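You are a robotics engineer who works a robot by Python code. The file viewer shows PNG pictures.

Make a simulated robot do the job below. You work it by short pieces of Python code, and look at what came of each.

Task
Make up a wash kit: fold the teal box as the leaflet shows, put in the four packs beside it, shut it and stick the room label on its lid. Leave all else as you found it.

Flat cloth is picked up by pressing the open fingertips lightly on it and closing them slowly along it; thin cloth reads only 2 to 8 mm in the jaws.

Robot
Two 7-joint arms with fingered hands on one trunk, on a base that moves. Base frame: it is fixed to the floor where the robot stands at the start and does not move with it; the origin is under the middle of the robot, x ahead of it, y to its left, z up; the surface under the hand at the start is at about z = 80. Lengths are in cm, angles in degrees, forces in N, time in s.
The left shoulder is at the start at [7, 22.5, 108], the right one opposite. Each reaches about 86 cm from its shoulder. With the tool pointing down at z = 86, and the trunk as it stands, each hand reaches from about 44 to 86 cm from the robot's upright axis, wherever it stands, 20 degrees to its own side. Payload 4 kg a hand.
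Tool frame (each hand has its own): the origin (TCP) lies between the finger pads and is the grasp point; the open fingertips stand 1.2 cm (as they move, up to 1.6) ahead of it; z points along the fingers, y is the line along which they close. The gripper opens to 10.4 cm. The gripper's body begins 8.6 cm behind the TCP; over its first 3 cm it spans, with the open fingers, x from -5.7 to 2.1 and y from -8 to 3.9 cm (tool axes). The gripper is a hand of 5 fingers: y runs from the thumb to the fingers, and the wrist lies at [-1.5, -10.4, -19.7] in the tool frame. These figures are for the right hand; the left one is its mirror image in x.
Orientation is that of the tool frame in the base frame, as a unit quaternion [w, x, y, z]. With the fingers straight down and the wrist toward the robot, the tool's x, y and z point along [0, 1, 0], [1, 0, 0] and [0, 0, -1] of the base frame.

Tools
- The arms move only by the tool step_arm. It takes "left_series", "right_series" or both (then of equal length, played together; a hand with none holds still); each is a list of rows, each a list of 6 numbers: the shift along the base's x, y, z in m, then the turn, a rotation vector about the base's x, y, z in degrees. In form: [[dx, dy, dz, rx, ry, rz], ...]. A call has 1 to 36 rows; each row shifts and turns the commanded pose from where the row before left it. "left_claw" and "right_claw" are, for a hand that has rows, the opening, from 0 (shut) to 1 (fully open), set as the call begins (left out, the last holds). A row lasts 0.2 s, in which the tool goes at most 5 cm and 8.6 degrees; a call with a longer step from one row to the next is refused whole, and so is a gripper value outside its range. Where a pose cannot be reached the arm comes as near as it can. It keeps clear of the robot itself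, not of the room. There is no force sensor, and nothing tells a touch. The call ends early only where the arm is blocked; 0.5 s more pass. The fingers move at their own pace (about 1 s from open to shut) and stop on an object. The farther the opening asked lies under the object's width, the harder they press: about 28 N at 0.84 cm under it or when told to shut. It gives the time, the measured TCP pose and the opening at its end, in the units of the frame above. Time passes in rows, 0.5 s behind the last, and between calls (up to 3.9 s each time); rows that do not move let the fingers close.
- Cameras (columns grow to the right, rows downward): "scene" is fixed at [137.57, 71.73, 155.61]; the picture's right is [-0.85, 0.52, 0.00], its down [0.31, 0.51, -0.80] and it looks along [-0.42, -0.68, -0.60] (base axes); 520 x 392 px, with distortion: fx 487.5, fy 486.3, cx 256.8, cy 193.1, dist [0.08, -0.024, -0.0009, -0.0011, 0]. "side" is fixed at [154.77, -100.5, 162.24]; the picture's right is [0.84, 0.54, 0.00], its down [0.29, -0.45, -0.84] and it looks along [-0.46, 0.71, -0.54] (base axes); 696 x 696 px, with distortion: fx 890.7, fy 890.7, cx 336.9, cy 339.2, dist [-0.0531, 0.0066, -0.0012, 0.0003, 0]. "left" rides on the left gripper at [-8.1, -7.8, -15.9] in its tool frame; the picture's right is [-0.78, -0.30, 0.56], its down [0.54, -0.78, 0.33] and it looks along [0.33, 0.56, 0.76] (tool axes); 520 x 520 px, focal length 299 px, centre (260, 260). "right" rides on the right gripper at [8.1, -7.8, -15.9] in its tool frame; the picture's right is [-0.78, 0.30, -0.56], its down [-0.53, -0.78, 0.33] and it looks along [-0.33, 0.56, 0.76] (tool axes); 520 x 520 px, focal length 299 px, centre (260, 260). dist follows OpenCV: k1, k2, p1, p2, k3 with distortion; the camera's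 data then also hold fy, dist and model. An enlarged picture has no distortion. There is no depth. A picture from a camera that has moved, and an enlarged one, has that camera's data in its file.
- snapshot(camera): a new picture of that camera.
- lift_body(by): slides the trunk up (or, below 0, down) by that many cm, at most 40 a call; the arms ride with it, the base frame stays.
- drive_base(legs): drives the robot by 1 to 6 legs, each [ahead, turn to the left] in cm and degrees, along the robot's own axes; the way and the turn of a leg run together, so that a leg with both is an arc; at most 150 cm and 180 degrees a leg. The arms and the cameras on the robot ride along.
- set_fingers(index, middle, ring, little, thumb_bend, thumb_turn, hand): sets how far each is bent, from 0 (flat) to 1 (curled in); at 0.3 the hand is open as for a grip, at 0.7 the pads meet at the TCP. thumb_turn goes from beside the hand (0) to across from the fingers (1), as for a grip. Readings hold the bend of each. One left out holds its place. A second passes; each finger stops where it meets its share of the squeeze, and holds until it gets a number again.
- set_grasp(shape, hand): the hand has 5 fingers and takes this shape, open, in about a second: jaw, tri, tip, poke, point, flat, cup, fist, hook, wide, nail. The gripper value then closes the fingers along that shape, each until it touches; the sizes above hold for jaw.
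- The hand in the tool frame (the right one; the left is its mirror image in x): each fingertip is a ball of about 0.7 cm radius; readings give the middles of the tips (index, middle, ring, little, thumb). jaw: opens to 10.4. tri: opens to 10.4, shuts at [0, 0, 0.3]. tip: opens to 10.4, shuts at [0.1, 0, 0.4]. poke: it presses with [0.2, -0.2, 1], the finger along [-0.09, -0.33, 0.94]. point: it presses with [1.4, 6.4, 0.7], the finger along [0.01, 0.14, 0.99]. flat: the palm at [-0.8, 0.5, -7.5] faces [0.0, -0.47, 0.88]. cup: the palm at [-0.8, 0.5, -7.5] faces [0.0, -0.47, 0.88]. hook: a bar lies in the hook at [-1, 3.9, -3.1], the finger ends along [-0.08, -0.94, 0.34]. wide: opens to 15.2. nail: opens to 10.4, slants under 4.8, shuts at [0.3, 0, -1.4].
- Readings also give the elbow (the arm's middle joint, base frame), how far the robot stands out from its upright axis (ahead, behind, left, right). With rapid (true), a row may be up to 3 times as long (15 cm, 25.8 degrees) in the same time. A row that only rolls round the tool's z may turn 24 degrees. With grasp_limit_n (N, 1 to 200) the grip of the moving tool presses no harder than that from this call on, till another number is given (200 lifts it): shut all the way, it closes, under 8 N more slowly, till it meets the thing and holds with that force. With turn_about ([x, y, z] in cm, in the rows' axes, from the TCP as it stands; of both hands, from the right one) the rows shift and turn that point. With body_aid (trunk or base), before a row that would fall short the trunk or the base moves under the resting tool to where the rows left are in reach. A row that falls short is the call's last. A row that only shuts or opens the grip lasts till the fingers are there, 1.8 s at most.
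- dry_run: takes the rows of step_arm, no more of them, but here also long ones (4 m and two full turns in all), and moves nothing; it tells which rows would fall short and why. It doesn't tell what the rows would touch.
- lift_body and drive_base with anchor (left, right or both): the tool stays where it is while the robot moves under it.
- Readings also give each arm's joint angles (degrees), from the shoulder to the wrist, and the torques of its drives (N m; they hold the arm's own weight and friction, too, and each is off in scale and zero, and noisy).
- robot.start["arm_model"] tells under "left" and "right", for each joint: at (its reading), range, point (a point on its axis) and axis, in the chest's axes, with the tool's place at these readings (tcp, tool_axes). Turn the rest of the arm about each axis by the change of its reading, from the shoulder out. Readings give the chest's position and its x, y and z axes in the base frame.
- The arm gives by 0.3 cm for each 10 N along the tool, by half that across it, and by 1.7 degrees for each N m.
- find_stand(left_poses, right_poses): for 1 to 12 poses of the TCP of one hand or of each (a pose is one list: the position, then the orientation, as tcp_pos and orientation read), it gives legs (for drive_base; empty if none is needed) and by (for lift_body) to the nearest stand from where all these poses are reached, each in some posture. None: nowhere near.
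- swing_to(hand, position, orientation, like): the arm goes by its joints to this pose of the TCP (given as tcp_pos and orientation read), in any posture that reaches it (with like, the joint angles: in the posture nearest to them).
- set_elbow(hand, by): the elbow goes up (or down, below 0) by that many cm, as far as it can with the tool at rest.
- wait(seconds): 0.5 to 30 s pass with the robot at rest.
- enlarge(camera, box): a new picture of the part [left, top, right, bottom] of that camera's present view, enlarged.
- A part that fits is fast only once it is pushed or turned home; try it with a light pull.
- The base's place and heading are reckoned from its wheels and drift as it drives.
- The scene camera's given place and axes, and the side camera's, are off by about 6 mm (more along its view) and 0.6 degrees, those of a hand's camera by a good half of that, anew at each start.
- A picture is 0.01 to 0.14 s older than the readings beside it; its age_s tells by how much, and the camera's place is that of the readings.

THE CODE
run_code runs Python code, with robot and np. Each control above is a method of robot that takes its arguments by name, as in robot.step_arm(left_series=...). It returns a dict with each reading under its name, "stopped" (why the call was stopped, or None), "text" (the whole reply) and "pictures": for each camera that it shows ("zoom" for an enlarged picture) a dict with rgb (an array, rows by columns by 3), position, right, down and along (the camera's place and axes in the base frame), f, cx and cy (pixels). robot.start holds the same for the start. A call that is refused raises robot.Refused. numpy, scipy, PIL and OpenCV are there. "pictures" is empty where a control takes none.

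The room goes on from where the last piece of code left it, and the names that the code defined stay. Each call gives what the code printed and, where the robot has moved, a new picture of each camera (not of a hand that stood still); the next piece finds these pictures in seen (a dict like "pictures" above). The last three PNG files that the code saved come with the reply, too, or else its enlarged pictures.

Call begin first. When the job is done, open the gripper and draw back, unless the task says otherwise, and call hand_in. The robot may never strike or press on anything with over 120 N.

Request:
begin()

```text
The code runs in /workdir/runs/start0.
time_s: 0.0
left_tcp_pos: [60.51, 8.31, 107.46]
left_orientation: [0.0, 0.707, 0.707, 0.001]
left_grip_width: 10.41
left_shape: jaw
left_bend: [0.3, 0.3, 0.3, 0.3, 0.3, 0.97]
left_fingertips: [[-0.62, 5.74, 0.29], [1.13, 5.92, 0.41], [2.81, 5.96, 0.01], [4.26, 5.69, -1.89], [0.03, -5.83, 0.21]]
left_joint angles: [84.6, 15.7, -45.2, 88.0, 44.6, -111.6, 46.4]
left_joint torques: [17.43, -2.1, 4.22, 0.77, -0.34, 0.51, -0.12]
left_elbow: [39.09, 30.09, 106.43]
right_tcp_pos: [44.09, -35.85, 100.09]
right_orientation: [0.0, 0.707, 0.707, 0.0]
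right_grip_width: 10.4
right_shape: jaw
right_bend: [0.3, 0.3, 0.3, 0.3, 0.3, 0.97]
right_fingertips: [[0.6, 5.76, 0.27], [-1.19, 5.97, 0.44], [-2.86, 5.9, -0.03], [-4.28, 5.68, -1.91], [0.02, -5.92, 0.22]]
right_joint angles: [9.9, 117.1, -1.0, 125.9, 93.9, -51.8, 41.0]
right_joint torques: [4.43, 14.32, 6.04, -2.56, -0.24, 0.51, 0.04]
right_elbow: [6.54, -51.48, 123.12]
trunk travel left (down, up): [-57.5, 36.5]
robot x, y, heading: [-0.01, -0.16, -0.1]
stands out: [68.1, 27.0, 37.7, 59.9]
chest position: [0.05, 0.03, 107.98]
chest axes: [[1.0, 0.0, -0.0002], [0.0, 1.0, 0.0001], [0.0002, -0.0001, 1.0]]
at 0 s; pictures: scene, right, left, side
```

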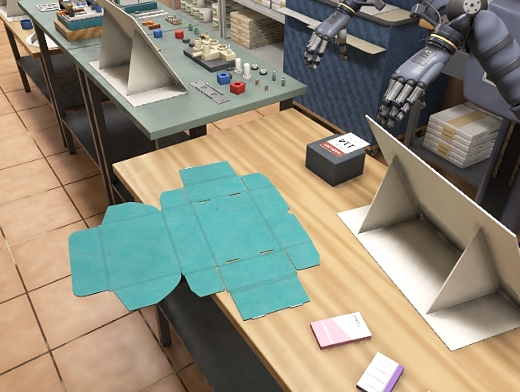

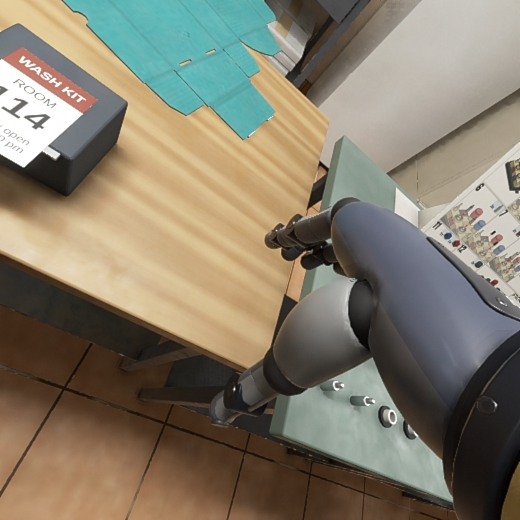

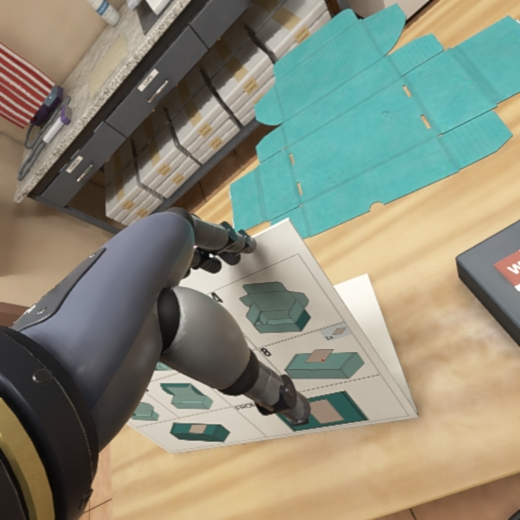

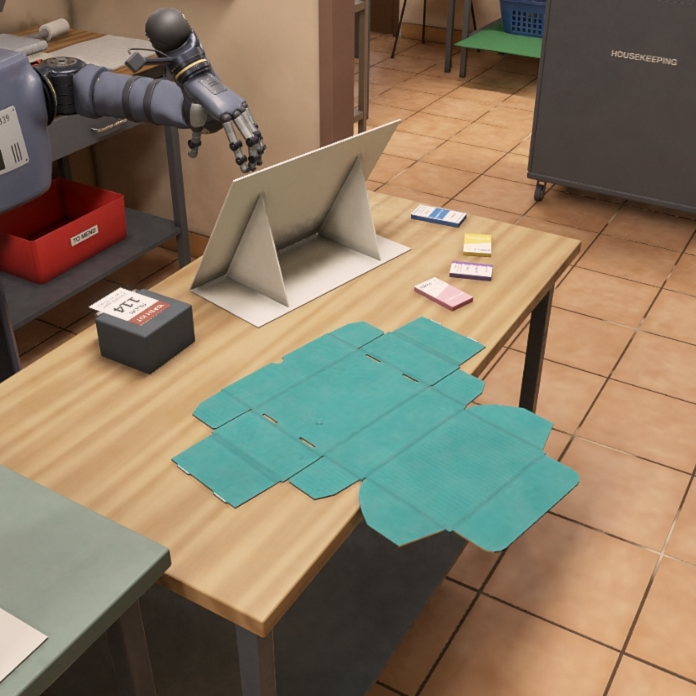

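```python
import numpy as np, cv2, json
from PIL import Image
s=robot.start
print(s.keys())
for k,v in s['pictures'].items():
    print(k,{a:(b if a!='rgb' else b.shape) for a,b in v.items()})
print(json.dumps(s['arm_model'],default=str))
r=robot.enlarge(camera='left',box=[120,210,420,510])
print(r['text'])
r=robot.enlarge(camera='side',box=[160,280,600,580])
r=robot.enlarge(camera='scene',box=[60,140,340,340])
```

```text
dict_keys(['stopped', 'text', 'time_s', 'left_tcp_pos', 'left_orientation', 'left_grip_width', 'left_shape', 'left_bend', 'left_fingertips', 'left_joint angles', 'left_joint torques', 'left_elbow', 'right_tcp_pos', 'right_orientation', 'right_grip_width', 'right_shape', 'right_bend', 'right_fingertips', 'right_joint angles', 'right_joint torques', 'right_elbow', 'trunk travel left (down, up)', 'robot x, y, heading', 'stands out', 'chest position', 'chest axes', 'pictures', 'arm_model'])
scene {'position': array([137.57,  71.73, 155.61]), 'right': array([-0.8515,  0.5243,  0.    ]), 'down': array([ 0.3129,  0.5082, -0.8024]), 'along': array([-0.4207, -0.6832, -0.5968]), 'f': 487.5, 'cx': 256.8, 'cy': 193.1, 'fy': 486.3, 'dist': array([ 0.08  , -0.024 , -0.0009, -0.0011,  0.    ]), 'model': 'radial', 'age_s': 0.04, 'rgb': (392, 520, 3)}
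right {'position': array([ 36.26, -27.61, 115.99]), 'right': array([ 0.2969, -0.7769,  0.5553]), 'down': array([-0.7769, -0.5347, -0.3326]), 'along': array([ 0.5553, -0.3327, -0.7622]), 'f': 299.4, 'cx': 260.0, 'cy': 260.0, 'age_s': 0.025, 'rgb': (520, 520, 3)}
left {'position': array([ 52.65,   0.23, 123.36]), 'right': array([-0.2981, -0.7755, -0.5565]), 'down': array([-0.7761,  0.5363, -0.3316]), 'along': array([ 0.5556,  0.3331, -0.7619]), 'f': 299.4, 'cx': 260.0, 'cy': 260.0, 'age_s': 0.045, 'rgb': (520, 520, 3)}
side {'position': array([ 154.77, -100.5 ,  162.24]), 'right': array([0.8397, 0.5431, 0.    ]), 'down': array([ 0.2933, -0.4535, -0.8416]), 'along': array([-0.4571,  0.7067, -0.5401]), 'f': 890.7, 'cx': 336.9, 'cy': 339.2, 'fy': 890.7, 'dist': array([-0.0531,  0.0066, -0.0012,  0.0003,  0.    ]), 'model': 'radial', 'age_s': 0.05, 'rgb': (696, 696, 3)}
{"left": {"at": [84.57, 15.69, -45.2, 88.03, 44.56, -111.6, 46.4], "range": [[-66.0, 170.0], [-23.0, 147.0], [-147.0, 147.0], [2.0, 144.0], [-164.0, 164.0], [-115.0, 115.0], [-172.0, 172.0]], "point": [[6.98, 15.51, 0.01], [6.98, 22.51, 0.01], [16.47, 25.19, -0.9], [39.13, 30.07, -1.63], [43.9, 23.98, 4.88], [50.03, 9.79, 19.22], [53.34, 9.79, 14.82]], "axis": [[0.0, -1.0, 0.0001], [0.0945, 0.0001, 0.9955], [-0.9584, -0.2705, 0.091], [0.1227, -0.6785, -0.7243], [-0.2904, 0.6733, -0.6799], [-0.5785, -0.6896, -0.4358], [-0.6019, 0.0002, 0.7986]], "slides": [false, false, false, false, false, false, false], "tcp": [60.47, 8.28, -0.51], "tool_axes": [[0.0001, 1.0, -0.0001], [1.0, -0.0001, 0.0], [0.0, -0.0001, -1.0]]}, "right": {"at": [9.87, 117.11, -0.98, 125.85, 93.89, -51.84, 40.98], "range": [[-66.0, 170.0], [-23.0, 147.0], [-147.0, 147.0], [2.0, 144.0], [-164.0, 164.0], [-115.0, 115.0], [-172.0, 172.0]], "point":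 [[6.98, -15.49, 0.01], [6.98, -22.49, 0.01], [6.21, -31.3, 4.46], [6.38, -51.87, 15.14], [15.8, -48.22, 14.71], [33.64, -37.36, 11.84], [36.95, -37.36, 7.44]], "axis": [[0.0, -1.0, 0.0001], [-0.9852, 0.0, -0.1716], [-0.0782, -0.89, 0.4491], [-0.1359, 0.4558, 0.8796], [0.8463, 0.515, -0.1361], [0.5231, -0.7552, 0.395], [0.6021, -0.0006, -0.7984]], "slides": [false, false, false, false, false, false, false], "tcp": [44.09, -35.87, -7.89], "tool_axes": [[0.0006, 1.0, -0.0003], [1.0, -0.0006, 0.0003], [0.0003, -0.0003, -1.0]]}}
1.73 times; it has an f, cx and cy of its own
at 0 s; pictures: 002_zoom.png, 003_zoom.png, 004_zoom.png
```

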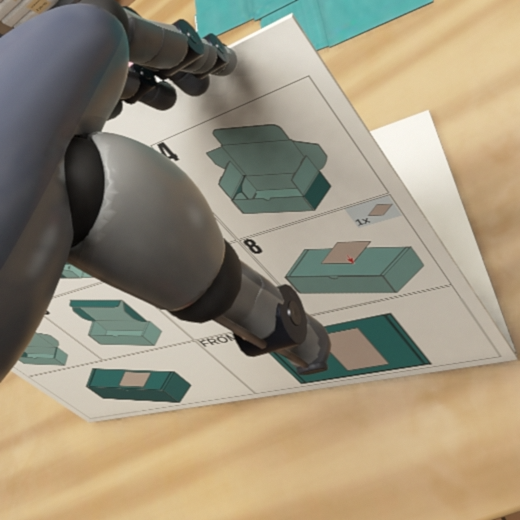

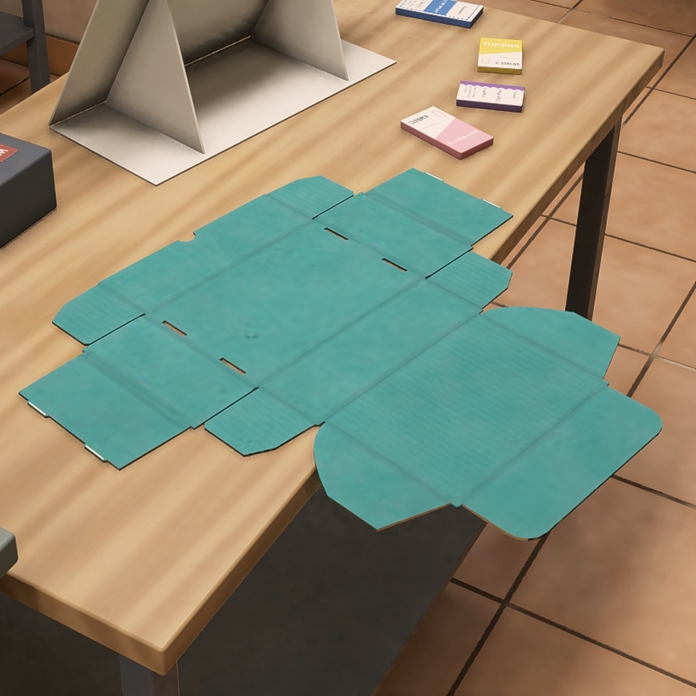

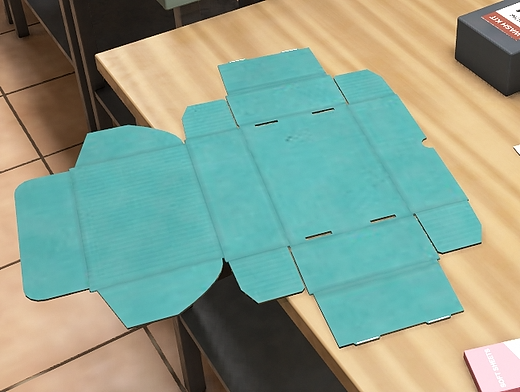

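```python
from scipy.spatial.transform import Rotation as Rot
import time
np.set_printoptions(precision=2,suppress=True,linewidth=160)
def ray(c,u,v):
    f=c['f']; fy=c.get('fy',f)
    if 'dist' in c and c['dist'] is not None:
        K=np.array([[f,0,c['cx']],[0,fy,c['cy']],[0,0,1.]])
        p=cv2.undistortPoints(np.array([[[u,v]]],float),K,np.array(c['dist'],float))[0,0]
    else: p=[(u-c['cx'])/f,(v-c['cy'])/fy]
    d=np.array(c['right'])*p[0]+np.array(c['down'])*p[1]+np.array(c['along'])
    return np.array(c['position'],float),d/np.linalg.norm(d)
def onz(c,u,v,z=80.):
    o,d=ray(c,u,v); return o+d*(z-o[2])/d[2]
def onplane(c,u,v,p,n):
    o,d=ray(c,u,v); n=np.array(n,float); return o+d*((np.array(p)-o)@n)/(d@n)
def proj(c,P):
    P=np.atleast_2d(np.array(P,float))-np.array(c['position'])
    X=np.stack([P@np.array(c['right']),P@np.array(c['down']),P@np.array(c['along'])],1)
    x=X[:,0]/X[:,2]; y=X[:,1]/X[:,2]
    if 'dist' in c and c['dist'] is not None:
        k1,k2,p1,p2,k3=c['dist']; r2=x*x+y*y; g=1+k1*r2+k2*r2**2+k3*r2**3
        x,y=x*g+2*p1*x*y+p2*(r2+2*x*x), y*g+p1*(r2+2*y*y)+2*p2*x*y
    return np.stack([x*c['f']+c['cx'],y*c.get('fy',c['f'])+c['cy']],1)
def tri(*obs):
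    A=np.zeros((3,3));b=np.zeros(3);R=[]
    for c,u,v in obs:
        o,d=ray(c,u,v);M=np.eye(3)-np.outer(d,d);A+=M;b+=M@o;R.append((o,M))
    p=np.linalg.solve(A,b);return p,[round(float(np.linalg.norm(M@(p-o))),2) for o,M in R]
def ortho(c,x0,x1,y0,y1,z=80.,s=12,grid=5):
    # top view: up=+x, left=+y
    xs=np.arange(x1,x0,-1/s);ys=np.arange(y1,y0,-1/s)
    X,Y=np.meshgrid(xs,ys,indexing='ij')
    uv=proj(c,np.stack([X.ravel(),Y.ravel(),np.full(X.size,z)],1)).reshape(X.shape+(2,)).astype(np.float32)
    im=cv2.remap(np.ascontiguousarray(c['rgb']),uv[...,0],uv[...,1],cv2.INTER_CUBIC)
    if grid:
        for x in range(int(np.ceil(x0/grid)*grid),int(x1)+1,grid):
            r=int(round((x1-x)*s)); cv2.line(im,(0,r),(8,r),(255,0,0),1); cv2.putText(im,str(x),(10,r+4),0,0.4,(255,0,0),1)
            for y in range(int(np.ceil(y0/grid)*grid),int(y1)+1,grid):
                cc=int(round((y1-y)*s)); cv2.drawMarker(im,(cc,r),(255,0,0),cv2.MARKER_CROSS,5,1)
        for y in range(int(np.ceil(y0/grid)*grid),int(y1)+1,grid):
            cc=int(round((y1-y)*s)); cv2.putText(im,str(y),(cc-8,12),0,0.4,(255,0,0),1)
    return im
def save(im,n): Image.fromarray(im).save(n+'.png')
P0=robot.start['pictures']
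save(ortho(P0['side'],35,135,-55,65,s=8),'o_side')
save(ortho(P0['scene'],35,135,-55,65,s=8),'o_scene')
print(tri((P0['side'],172,460),(P0['scene'],225,161)))
print(tri((P0['side'],236,507),(P0['scene'],179,170)))
print(tri((P0['side'],401,120),(P0['scene'],520,214)))
print(tri((P0['side'],233,180),(P0['scene'],367,115),(P0['left'],289,218)))
print(tri((P0['side'],192,289),(P0['left'],417,416)))
print(tri((P0['side'],258,326),(P0['scene'],337,213),(P0['left'],367,274)))
```

```text
(array([ 83.63, -32.62,  80.32]), [0.43, 0.43])
(array([ 96.84, -35.06,  80.3 ]), [0.26, 0.26])
(array([ 75.15,  43.42, 107.75]), [1.61, 1.61])
(array([ 67.3 ,   3.9 , 106.07]), [0.12, 0.56, 0.55])
(array([52.43,  7.52, 79.62]), [0.06, 0.06])
(array([71.4 ,  3.2 , 80.03]), [0.13, 0.76, 0.75])
at 0 s; pictures: o_side.png, o_scene.png
```

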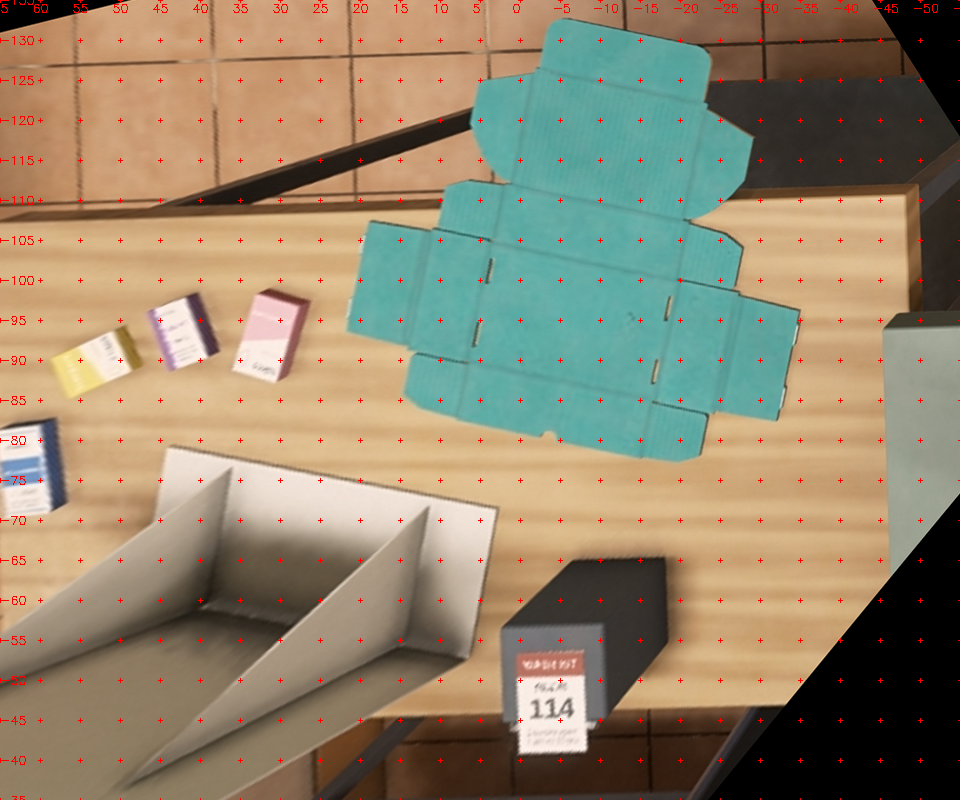

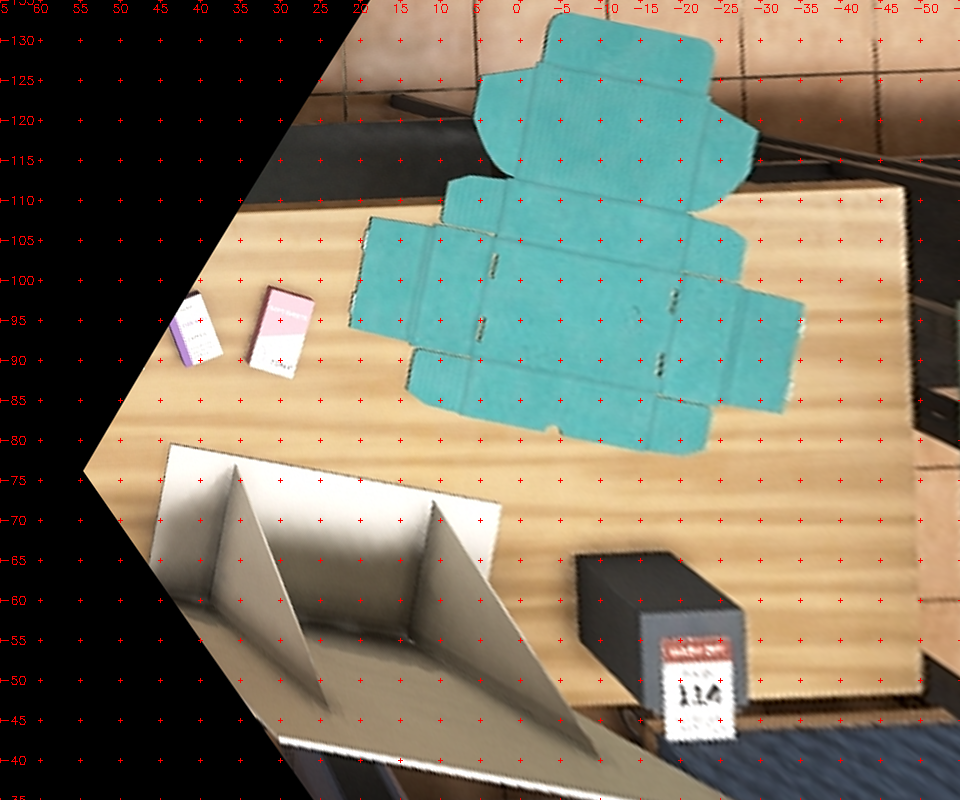

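```python
ST=dict(robot.start)
def upd(r):
    for k,v in r.items():
        if k not in('pictures',): ST[k]=v
    if r.get('stopped'): print('STOPPED:',r['stopped'])
    return r
def q2R(q): return Rot.from_quat([q[1],q[2],q[3],q[0]]).as_matrix()
def R2q(R):
    q=Rot.from_matrix(R).as_quat(); return [float(q[3]),float(q[0]),float(q[1]),float(q[2])]
def pose(h): return np.array(ST[h+'_tcp_pos'],float),q2R(ST[h+'_orientation'])
def rv(ax,deg):
    ax=np.array(ax,float); return Rot.from_rotvec(ax/np.linalg.norm(ax)*np.radians(deg)).as_matrix()
X_,Y_,Z_=np.eye(3)
RD=np.array([[0,1,0],[1,0,0],[0,0,-1.]]).T
def seg(p0,R0,p1,R1,n):
    dp=(np.array(p1)-np.array(p0))/n/100; dr=np.degrees(Rot.from_matrix(R1@R0.T).as_rotvec())/n
    return [list(map(float,np.r_[dp,dr])) for _ in range(n)]
def nrows(p0,R0,p1,R1,v=3.,w=7.):
    return max(1,int(np.ceil(np.linalg.norm(np.array(p1)-np.array(p0))/v-1e-6)),int(np.ceil(np.degrees(Rot.from_matrix(R1@R0.T).magnitude())/w-1e-6)))
def show(*hs):
    for h in hs or ('left','right'):
        p,R=pose(h); print(h,p,'z',R[:,2],'y',R[:,1],'w',ST[h+'_grip_width'],'J',ST[h+'_joint angles'],'el',ST[h+'_elbow'])
def rows_to(h,wps,v=3.,w=7.):
    p,R=pose(h); rows=[]
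    for q,S in wps:
        q=p if q is None else np.array(q,float); S=R if S is None else S
        rows+=seg(p,R,q,S,nrows(p,R,q,S,v,w)); p,R=q,S
    return rows
def go(h,wps,v=3.,w=7.,claw=None,**kw):
    rows=rows_to(h,wps,v,w)
    for i in range(0,len(rows),36):
        a={h+'_series':rows[i:i+36]}
        if claw is not None: a[h+'_claw']=claw
        r=upd(robot.step_arm(**a,**kw))
        if r['stopped']: break
    return r
def dry(h,wps):
    r=robot.dry_run(**{h+'_series':rows_to(h,wps,20,40)}); print(r['text']); return r
p,R=pose('left')
R1=rv(Y_,-25)@RD
wp=[(p+[0,0,6],None),([50,28,115],R1)]
dry('left',wp)
r=go('left',wp); print(r['text'])
```

```text
every row is in reach
left fingertips at the last pose, as now bent (base frame): [[55.4, 27.3, 117.2], [55.5, 29.0, 117.1], [55.4, 30.7, 117.5], [54.4, 32.3, 119.1], [44.7, 28.0, 112.3]]
time_s: 2.5
left_tcp_pos: [49.94, 27.89, 114.79]
left_orientation: [0.153, 0.69, 0.691, 0.153]
left_grip_width: 10.36
left_shape: jaw
left_bend: [0.3, 0.3, 0.3, 0.3, 0.3, 0.97]
left_fingertips: [[-0.62, 5.74, 0.29], [1.13, 5.92, 0.41], [2.81, 5.96, 0.01], [4.26, 5.69, -1.89], [0.03, -5.83, 0.21]]
left_joint angles: [92.8, 66.9, -48.5, 125.5, 65.1, -89.5, 50.6]
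left_joint torques: [9.69, -3.26, 4.48, -3.38, -0.59, 0.59, -0.13]
left_elbow: [21.0, 52.02, 110.15]
right_tcp_pos: [44.08, -35.82, 100.1]
right_orientation: [0.0, 0.707, 0.707, 0.0]
right_grip_width: 10.4
right_shape: jaw
right_bend: [0.3, 0.3, 0.3, 0.3, 0.3, 0.97]
right_fingertips: [[0.6, 5.76, 0.27], [-1.19, 5.97, 0.44], [-2.86, 5.9, -0.03], [-4.28, 5.68, -1.91], [0.02, -5.92, 0.22]]
right_joint angles: [9.8, 117.0, -1.2, 125.9, 93.6, -51.6, 41.1]
right_joint torques: [4.43, 15.32, 6.14, -2.43, -0.34, 0.47, 0.1]
right_elbow: [6.37, -51.73, 123.07]
left joints allow a turn about the tool's z of: [210.0, -140.0]
trunk travel left (down, up): [-57.5, 36.5]
robot x, y, heading: [-0.01, -0.16, -0.1]
stands out: [56.4, 27.0, 60.0, 59.9]
chest position: [-0.03, 0.05, 108.18]
chest axes: [[1.0, 0.0, 0.0001], [0.0, 1.0, -0.0003], [-0.0001, 0.0003, 1.0]]
at 2 s; pictures: scene, left, side
```

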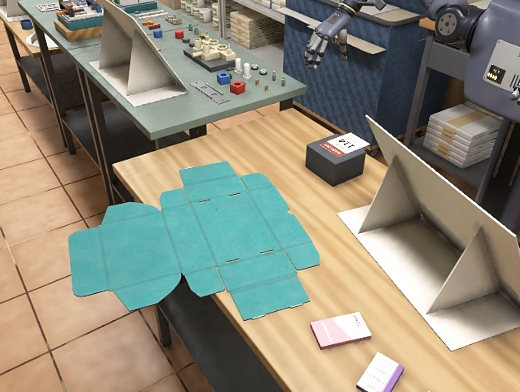

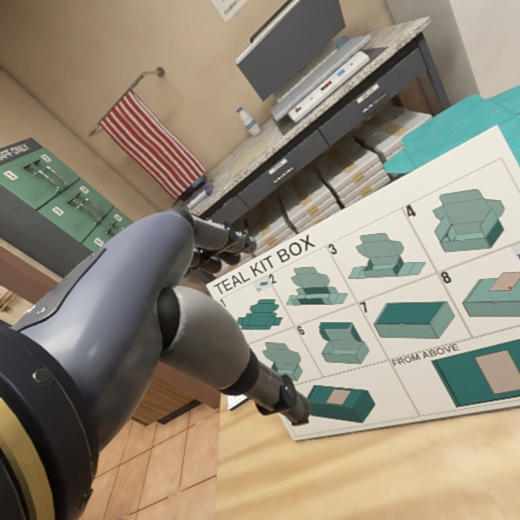

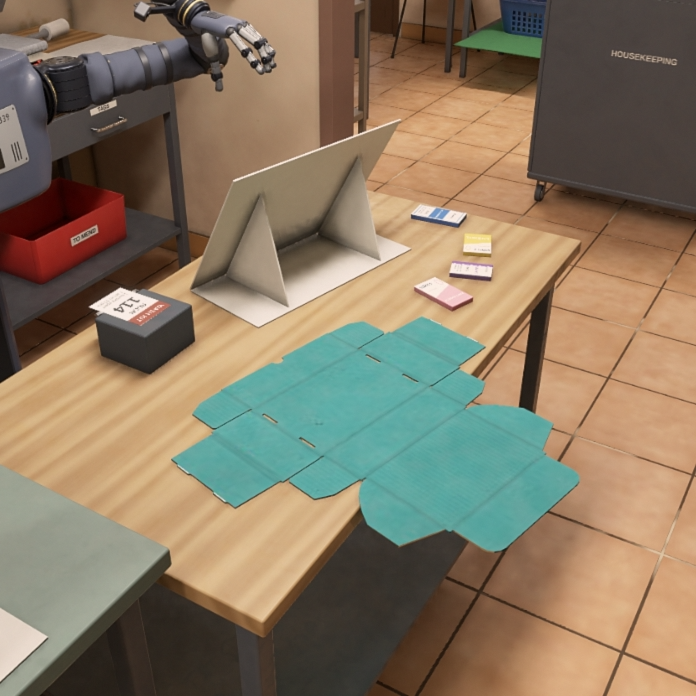

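```python
R1=rv(Y_,-12)@RD
wp=[([48,42,109],R1)]
dry('left',wp)
r=go('left',wp); show('left')
c=r['pictures']['left']
A=np.array([52.43,7.52,79.8]);B=np.array([67.3,3.9,106.07]);U=np.array([0.19,0.982,0])
corn=[A,B,A+42*U,B+42*U]
print(proj(c,corn))
```

```text
every row is in reach
left fingertips at the last pose, as now bent (base frame): [[53.8, 41.5, 110.1], [53.9, 43.2, 110.0], [53.9, 44.9, 110.4], [53.3, 46.4, 112.2], [42.3, 42.1, 107.8]]
left [ 48.    42.14 109.2 ] z [ 0.21 -0.   -0.98] y [ 0.98 -0.01  0.21] w 10.36 J [82.6, 86.4, -47.0, 113.0, 82.2, -78.8, 26.0] el [10.35, 55.23, 108.98]
Traceback (most recent call last):
  File "code4", line 6, in <module>
    c=r['pictures']['left']
      ~~~~~~~~~~~~~^^^^^^^^
KeyError: 'left'
at 4 s; pictures: scene, left, side
```

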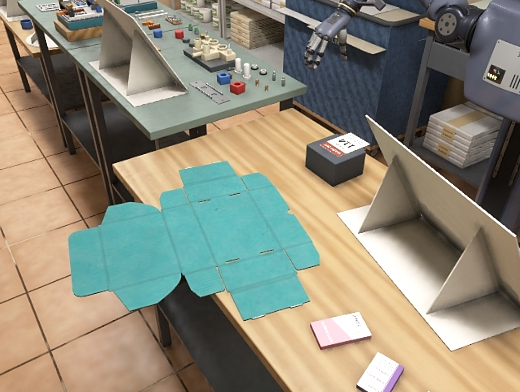

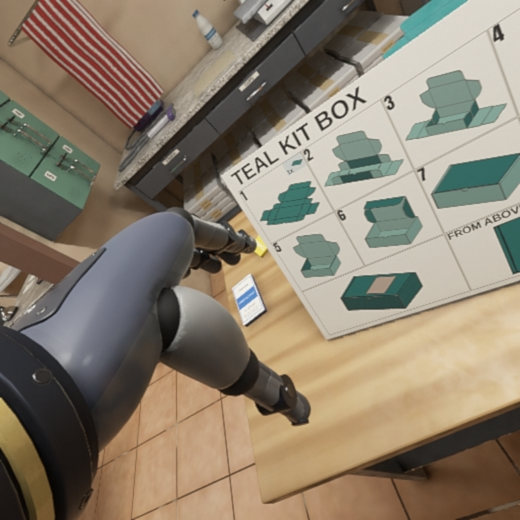

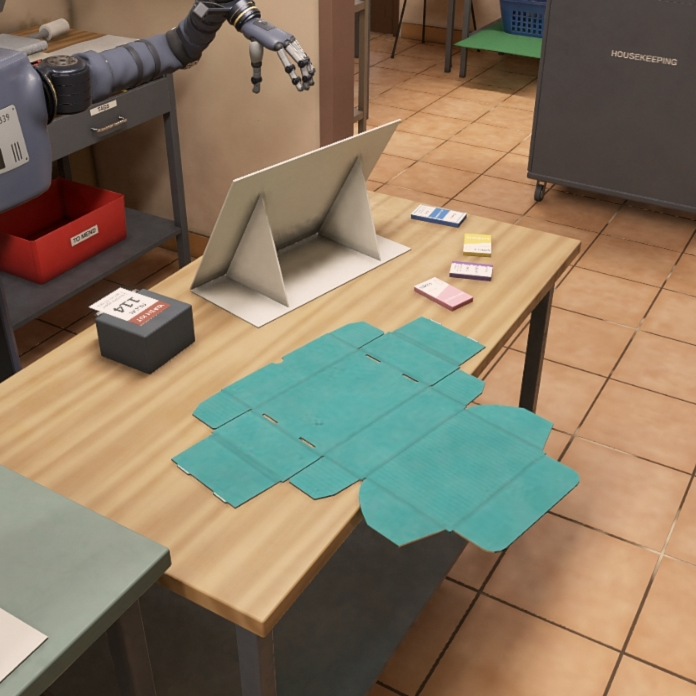

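```python
def zoom(cam,box):
    r=robot.enlarge(camera=cam,box=[int(b) for b in box]); return r['pictures']['zoom']
def snap(cam):
    r=robot.snapshot(camera=cam); return r['pictures'][cam]
def rect(c,O,U,V,u0,u1,v0,v1,s=30):
    us=np.arange(u0,u1,1/s);vs=np.arange(v0,v1,1/s)
    Vv,Uu=np.meshgrid(vs,us,indexing='ij')
    P=np.array(O)+Uu.ravel()[:,None]*np.array(U)+Vv.ravel()[:,None]*np.array(V)
    uv=proj(c,P).reshape(Uu.shape+(2,)).astype(np.float32)
    return cv2.remap(np.ascontiguousarray(c['rgb']),uv[...,0],uv[...,1],cv2.INTER_CUBIC)
LA=np.array([52.43,7.52,79.8]);LB=np.array([67.3,3.9,106.07]);LU=np.array([0.19,0.982,0]);LO=LB+41.5*LU;LV=(LA-LB)/np.linalg.norm(LA-LB)
def leaf(cam,u0,u1,v0,v1,s):
    c=snap(cam)
    uv=proj(c,[LO-LU*u+LV*v for u in(u0,u1) for v in (v0,v1)])
    lo=uv.min(0);hi=uv.max(0);m=(lo+hi)/2;h=(hi-lo).max()/2
    b=np.clip([m[0]-h,m[1]-h,m[0]+h,m[1]+h],0,519)
    return rect(zoom(cam,b),LO,-LU,LV,u0,u1,v0,v1,s)
ims=[[leaf('left',0.5+10*i,11.5+10*i,3+8.3*j,12.5+8.3*j,45) for i in range(3)] for j in range(2)]
save(np.hstack(ims[0]),'l1');save(np.hstack(ims[1]),'l2')
save(leaf('left',0,25,18,31,45),'l3')
```

```text
at 4 s; pictures: l1.png, l2.png, l3.png
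```

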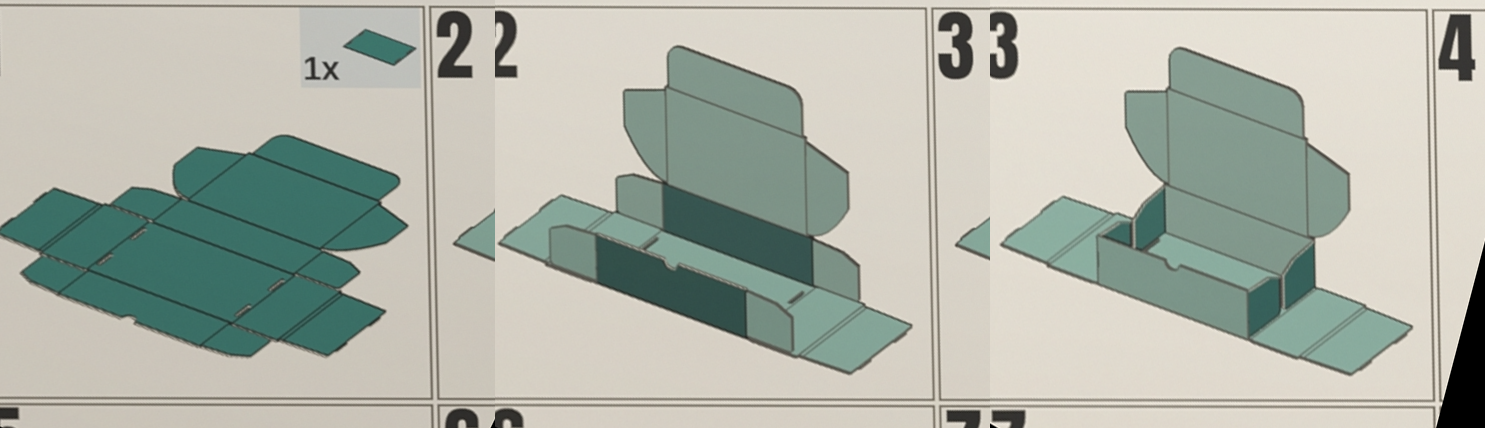

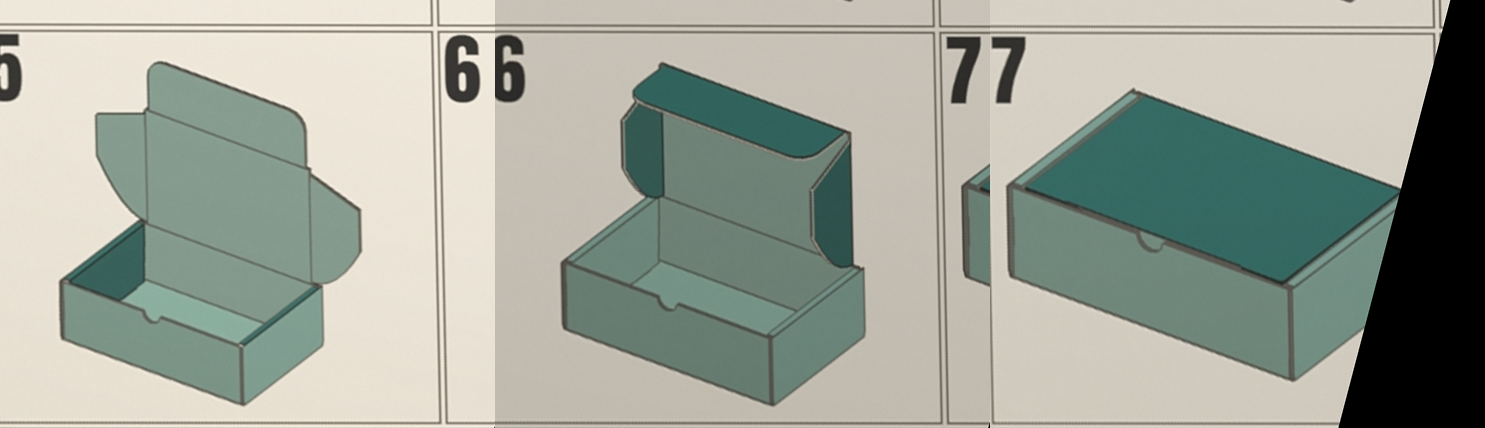

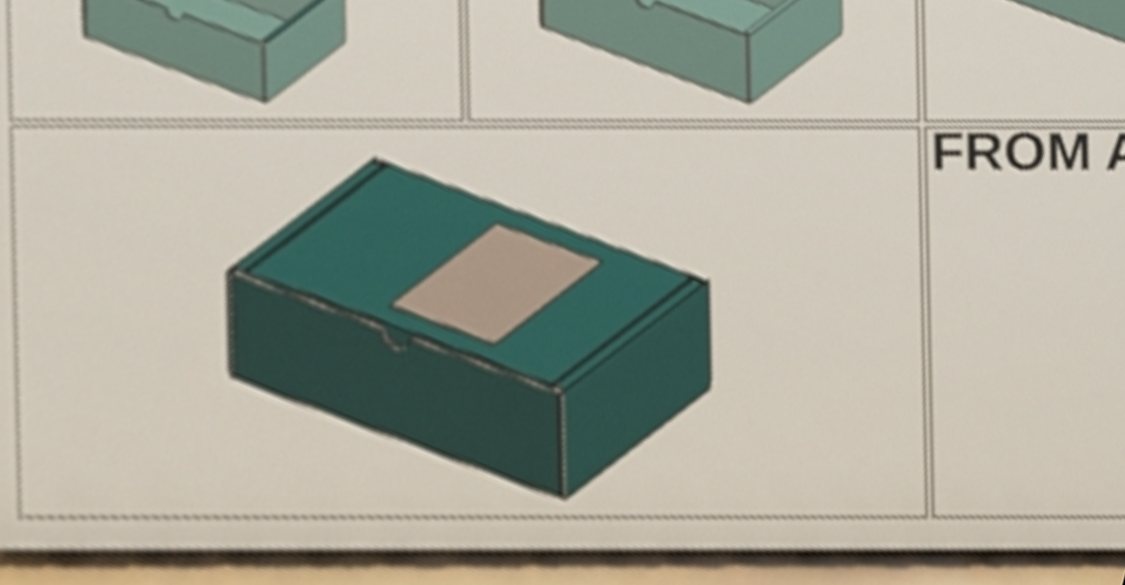

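```python
r=go('left',[([46,22,109],R1)]); show('left')
ims=[leaf('left',30.5,41.5,3+8.3*j,12.5+8.3*j,55) for j in range(2)]
save(np.hstack(ims),'l1')
save(leaf('left',19,42,18,31,45),'l3')
```

```text
left [ 46.2   21.95 108.94] z [ 0.21  0.01 -0.98] y [0.98 0.   0.21] w 10.36 J [95.6, 57.6, -54.2, 129.1, 71.2, -101.9, 62.5] el [25.81, 49.43, 110.59]
at 6 s; pictures: scene, left, side, l1.png, l3.png
```

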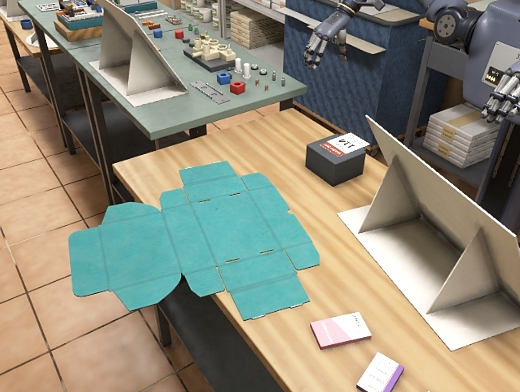

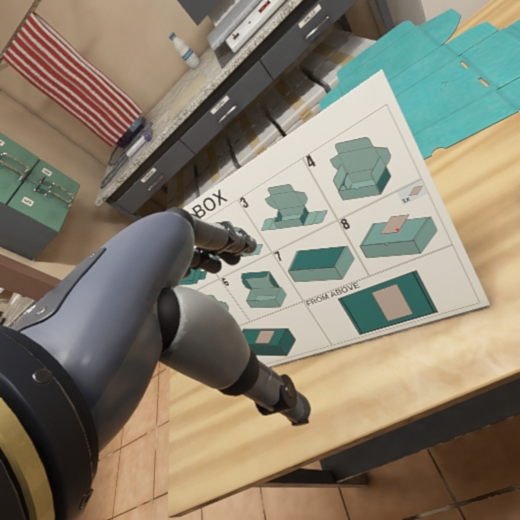

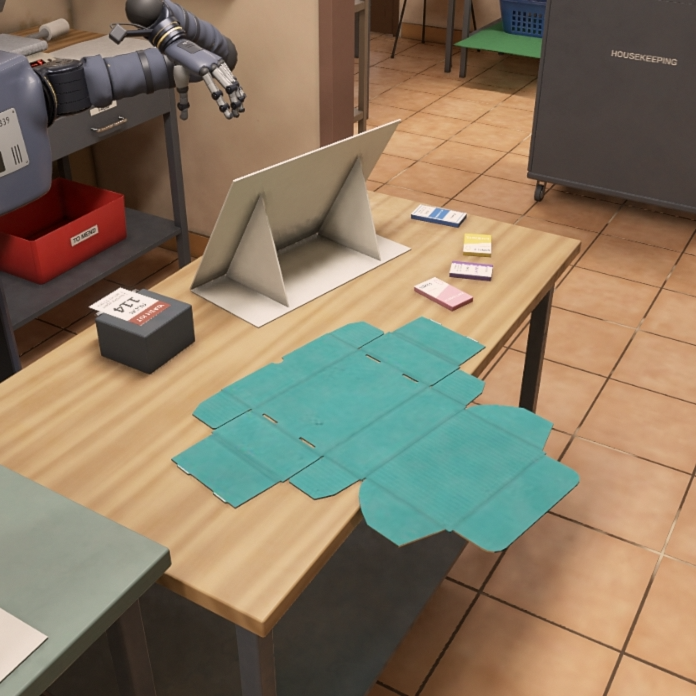

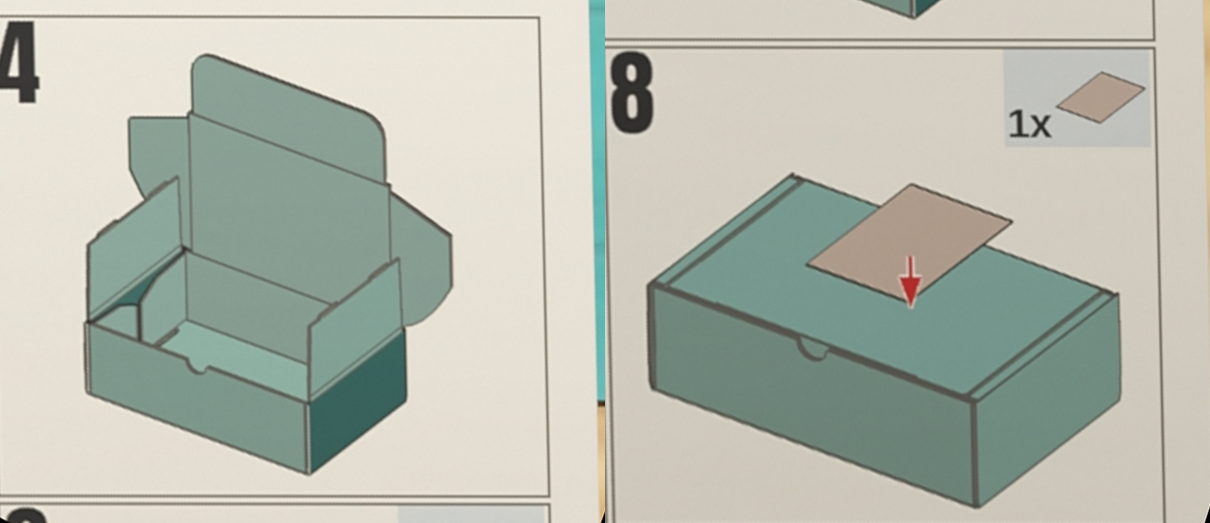

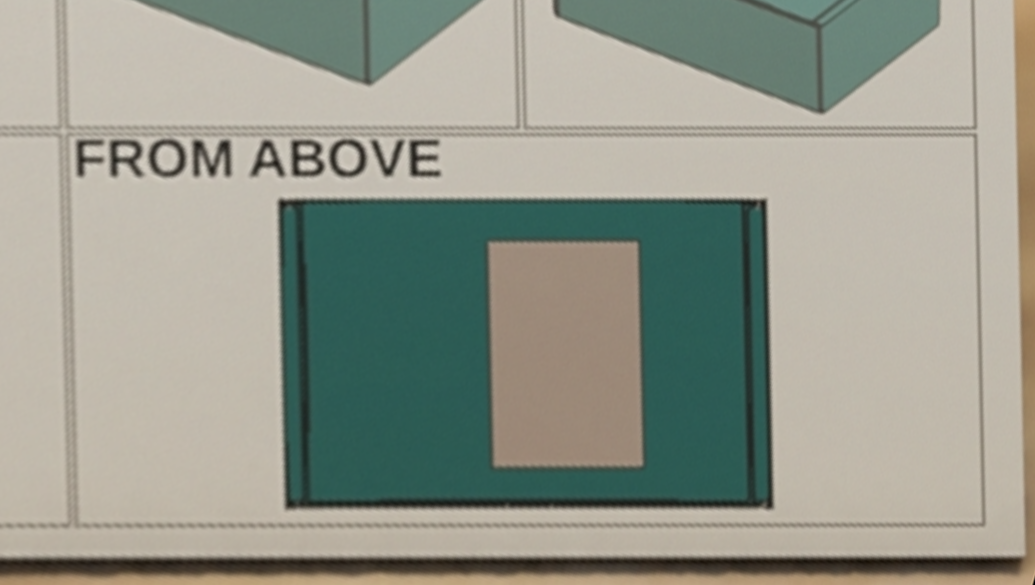

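```python
cs=P0['side'];cc=P0['scene']
print('cart wheel',onz(cs,540,200,0),'cart edge',onz(cs,696,215,9), onz(cs,530,175,9))
print('wall end',onz(cs,358,185,0),onz(cs,200,250,0))
print('table corners',onz(cs,581,241,80),onz(cs,262,624,80),onz(cs,372,192,80))
print('green',tri((cs,170,549),(cc,151,134)))
save(ortho(cs,-100,250,-100,300,z=0,s=2.5,grid=25),'o1')
save(ortho(cc,-100,250,-300,100,z=0,s=2.5,grid=25),'o2')
R1=rv(Z_,45)@rv(Y_,-30)@RD
wp=[([44,30,118],None),([36,48,122],R1)]
dry('left',wp); go('left',wp); show('left')
```

```text
cart wheel [ 31.18 258.03   0.  ] cart edge [ 97.84 259.6    9.  ] [ 23.78 261.71   9.  ]
wall end [-46.05 227.95   0.  ] [-64.46 137.51   0.  ]
table corners [107.22  66.24  80.  ] [110.79 -48.32  80.  ] [57.84 64.26 80.  ]
green (array([ 98.58, -49.03,  85.46]), [0.38, 0.38])
every row is in reach
left fingertips at the last pose, as now bent (base frame): [[39.9, 51.2, 124.7], [38.8, 52.5, 124.6], [37.6, 53.6, 125.0], [35.6, 53.8, 126.5], [32.3, 44.4, 118.9]]
left [ 35.83  48.01 121.77] z [ 0.36  0.34 -0.87] y [0.62 0.61 0.5 ] w 10.36 J [167.5, 84.8, -107.5, 127.2, 60.1, -115.1, 56.6] el [8.74, 55.0, 112.82]
at 9 s; pictures: scene, left, side, o1.png, o2.png
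```

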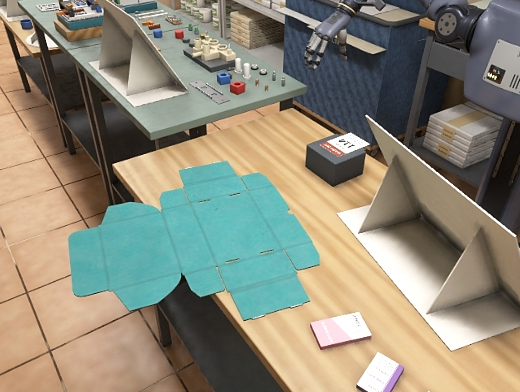

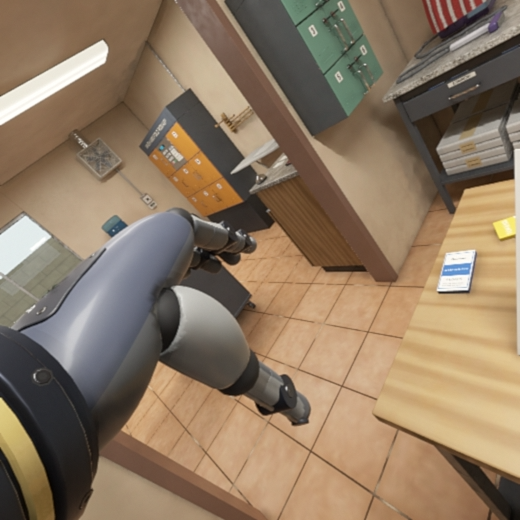

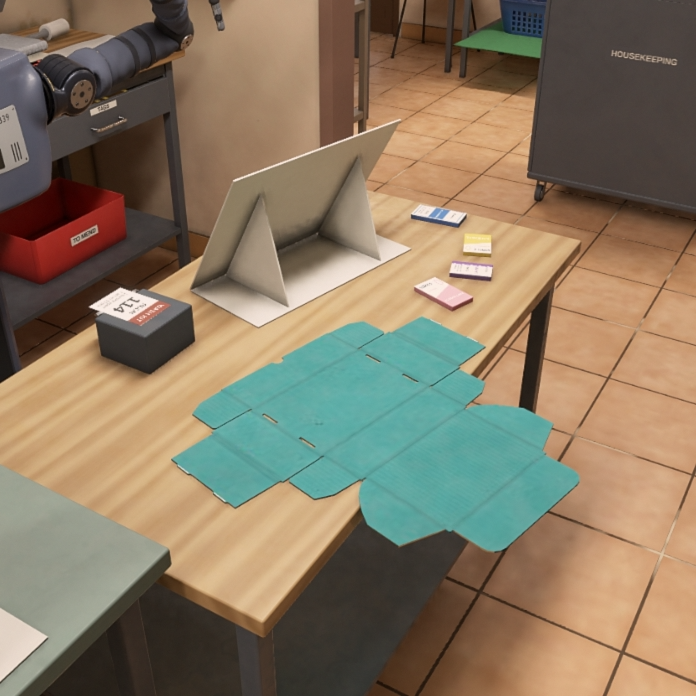

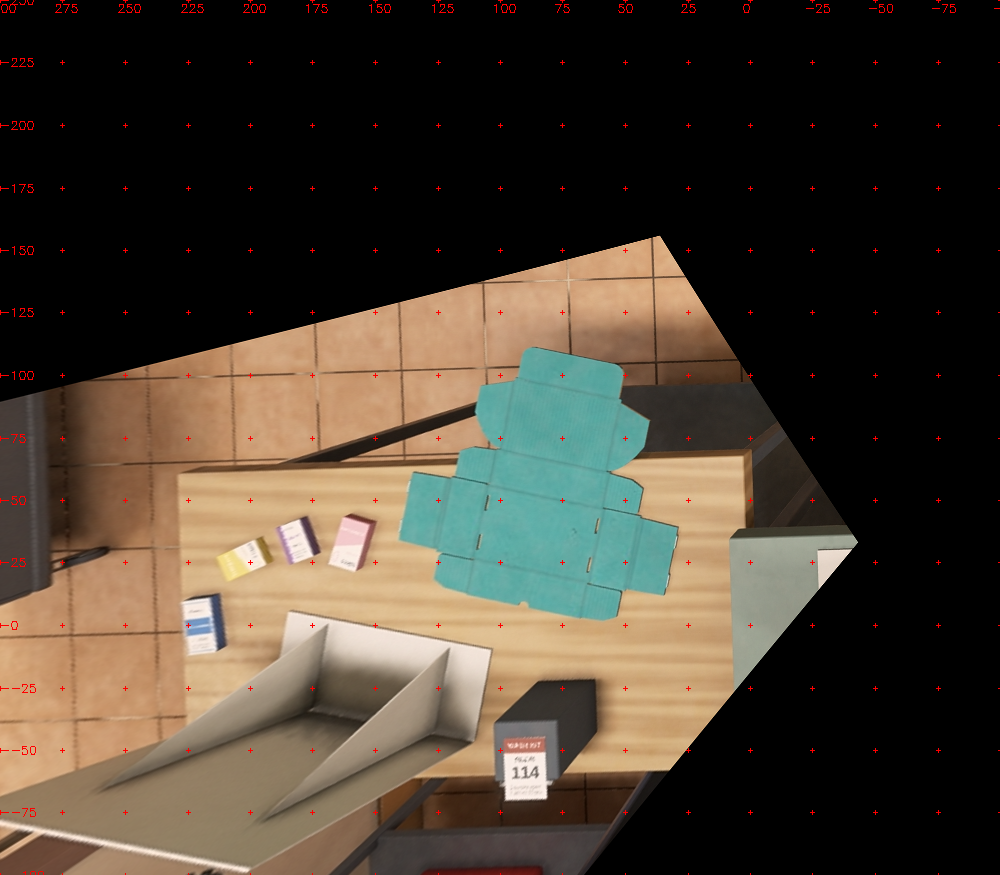

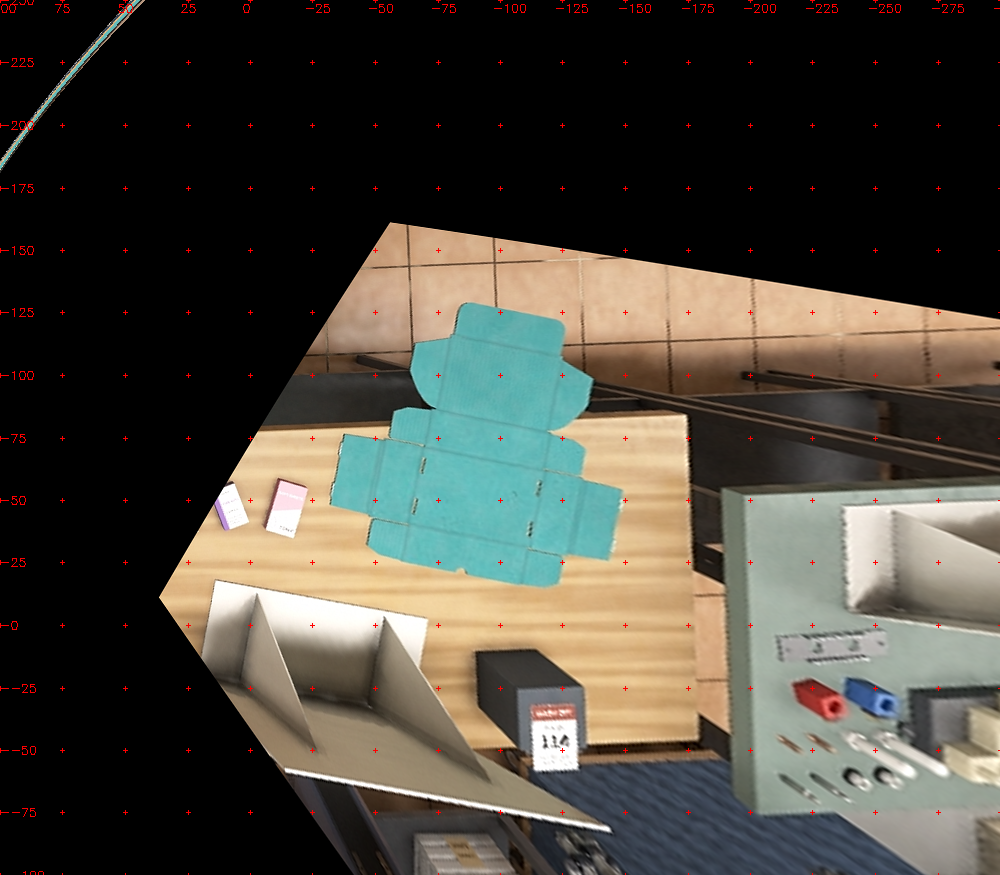

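```python
c=seen['left']
for n,(u,v) in dict(doorR=(396,281),doorR2=(375,282),doorL=(265,518),counterleg=(452,212),wallfloor=(430,208)).items(): print(n,onz(c,u,v,0))
print('table corner',onz(c,374,415,80),onz(c,465,187,80))
save(ortho(c,-50,300,0,300,z=0,s=2.5,grid=25),'o1')
R1=rv(Y_,-20)@RD
wp=[([50,45,125],R1)]
go('left',wp); show('left')
c=snap('left');save(ortho(c,50,350,-100,250,z=0,s=2.5,grid=25),'o2')
```

```text
doorR [138.9  140.72   0.  ]
doorR2 [137.32 154.82   0.  ]
doorL [ -0.81 145.17   0.  ]
counterleg [198.76 126.55   0.  ]
wallfloor [206.86 143.3    0.  ]
table corner [42.48 65.91 80.  ] [106.58  68.78  80.  ]
left [ 49.98  44.87 125.04] z [ 0.34  0.01 -0.94] y [0.94 0.01 0.34] w 10.36 J [144.0, 73.0, -94.1, 90.6, 88.5, -83.2, 17.6] el [13.74, 53.74, 116.9]
at 11 s; pictures: scene, left, side, o1.png, o2.png
```

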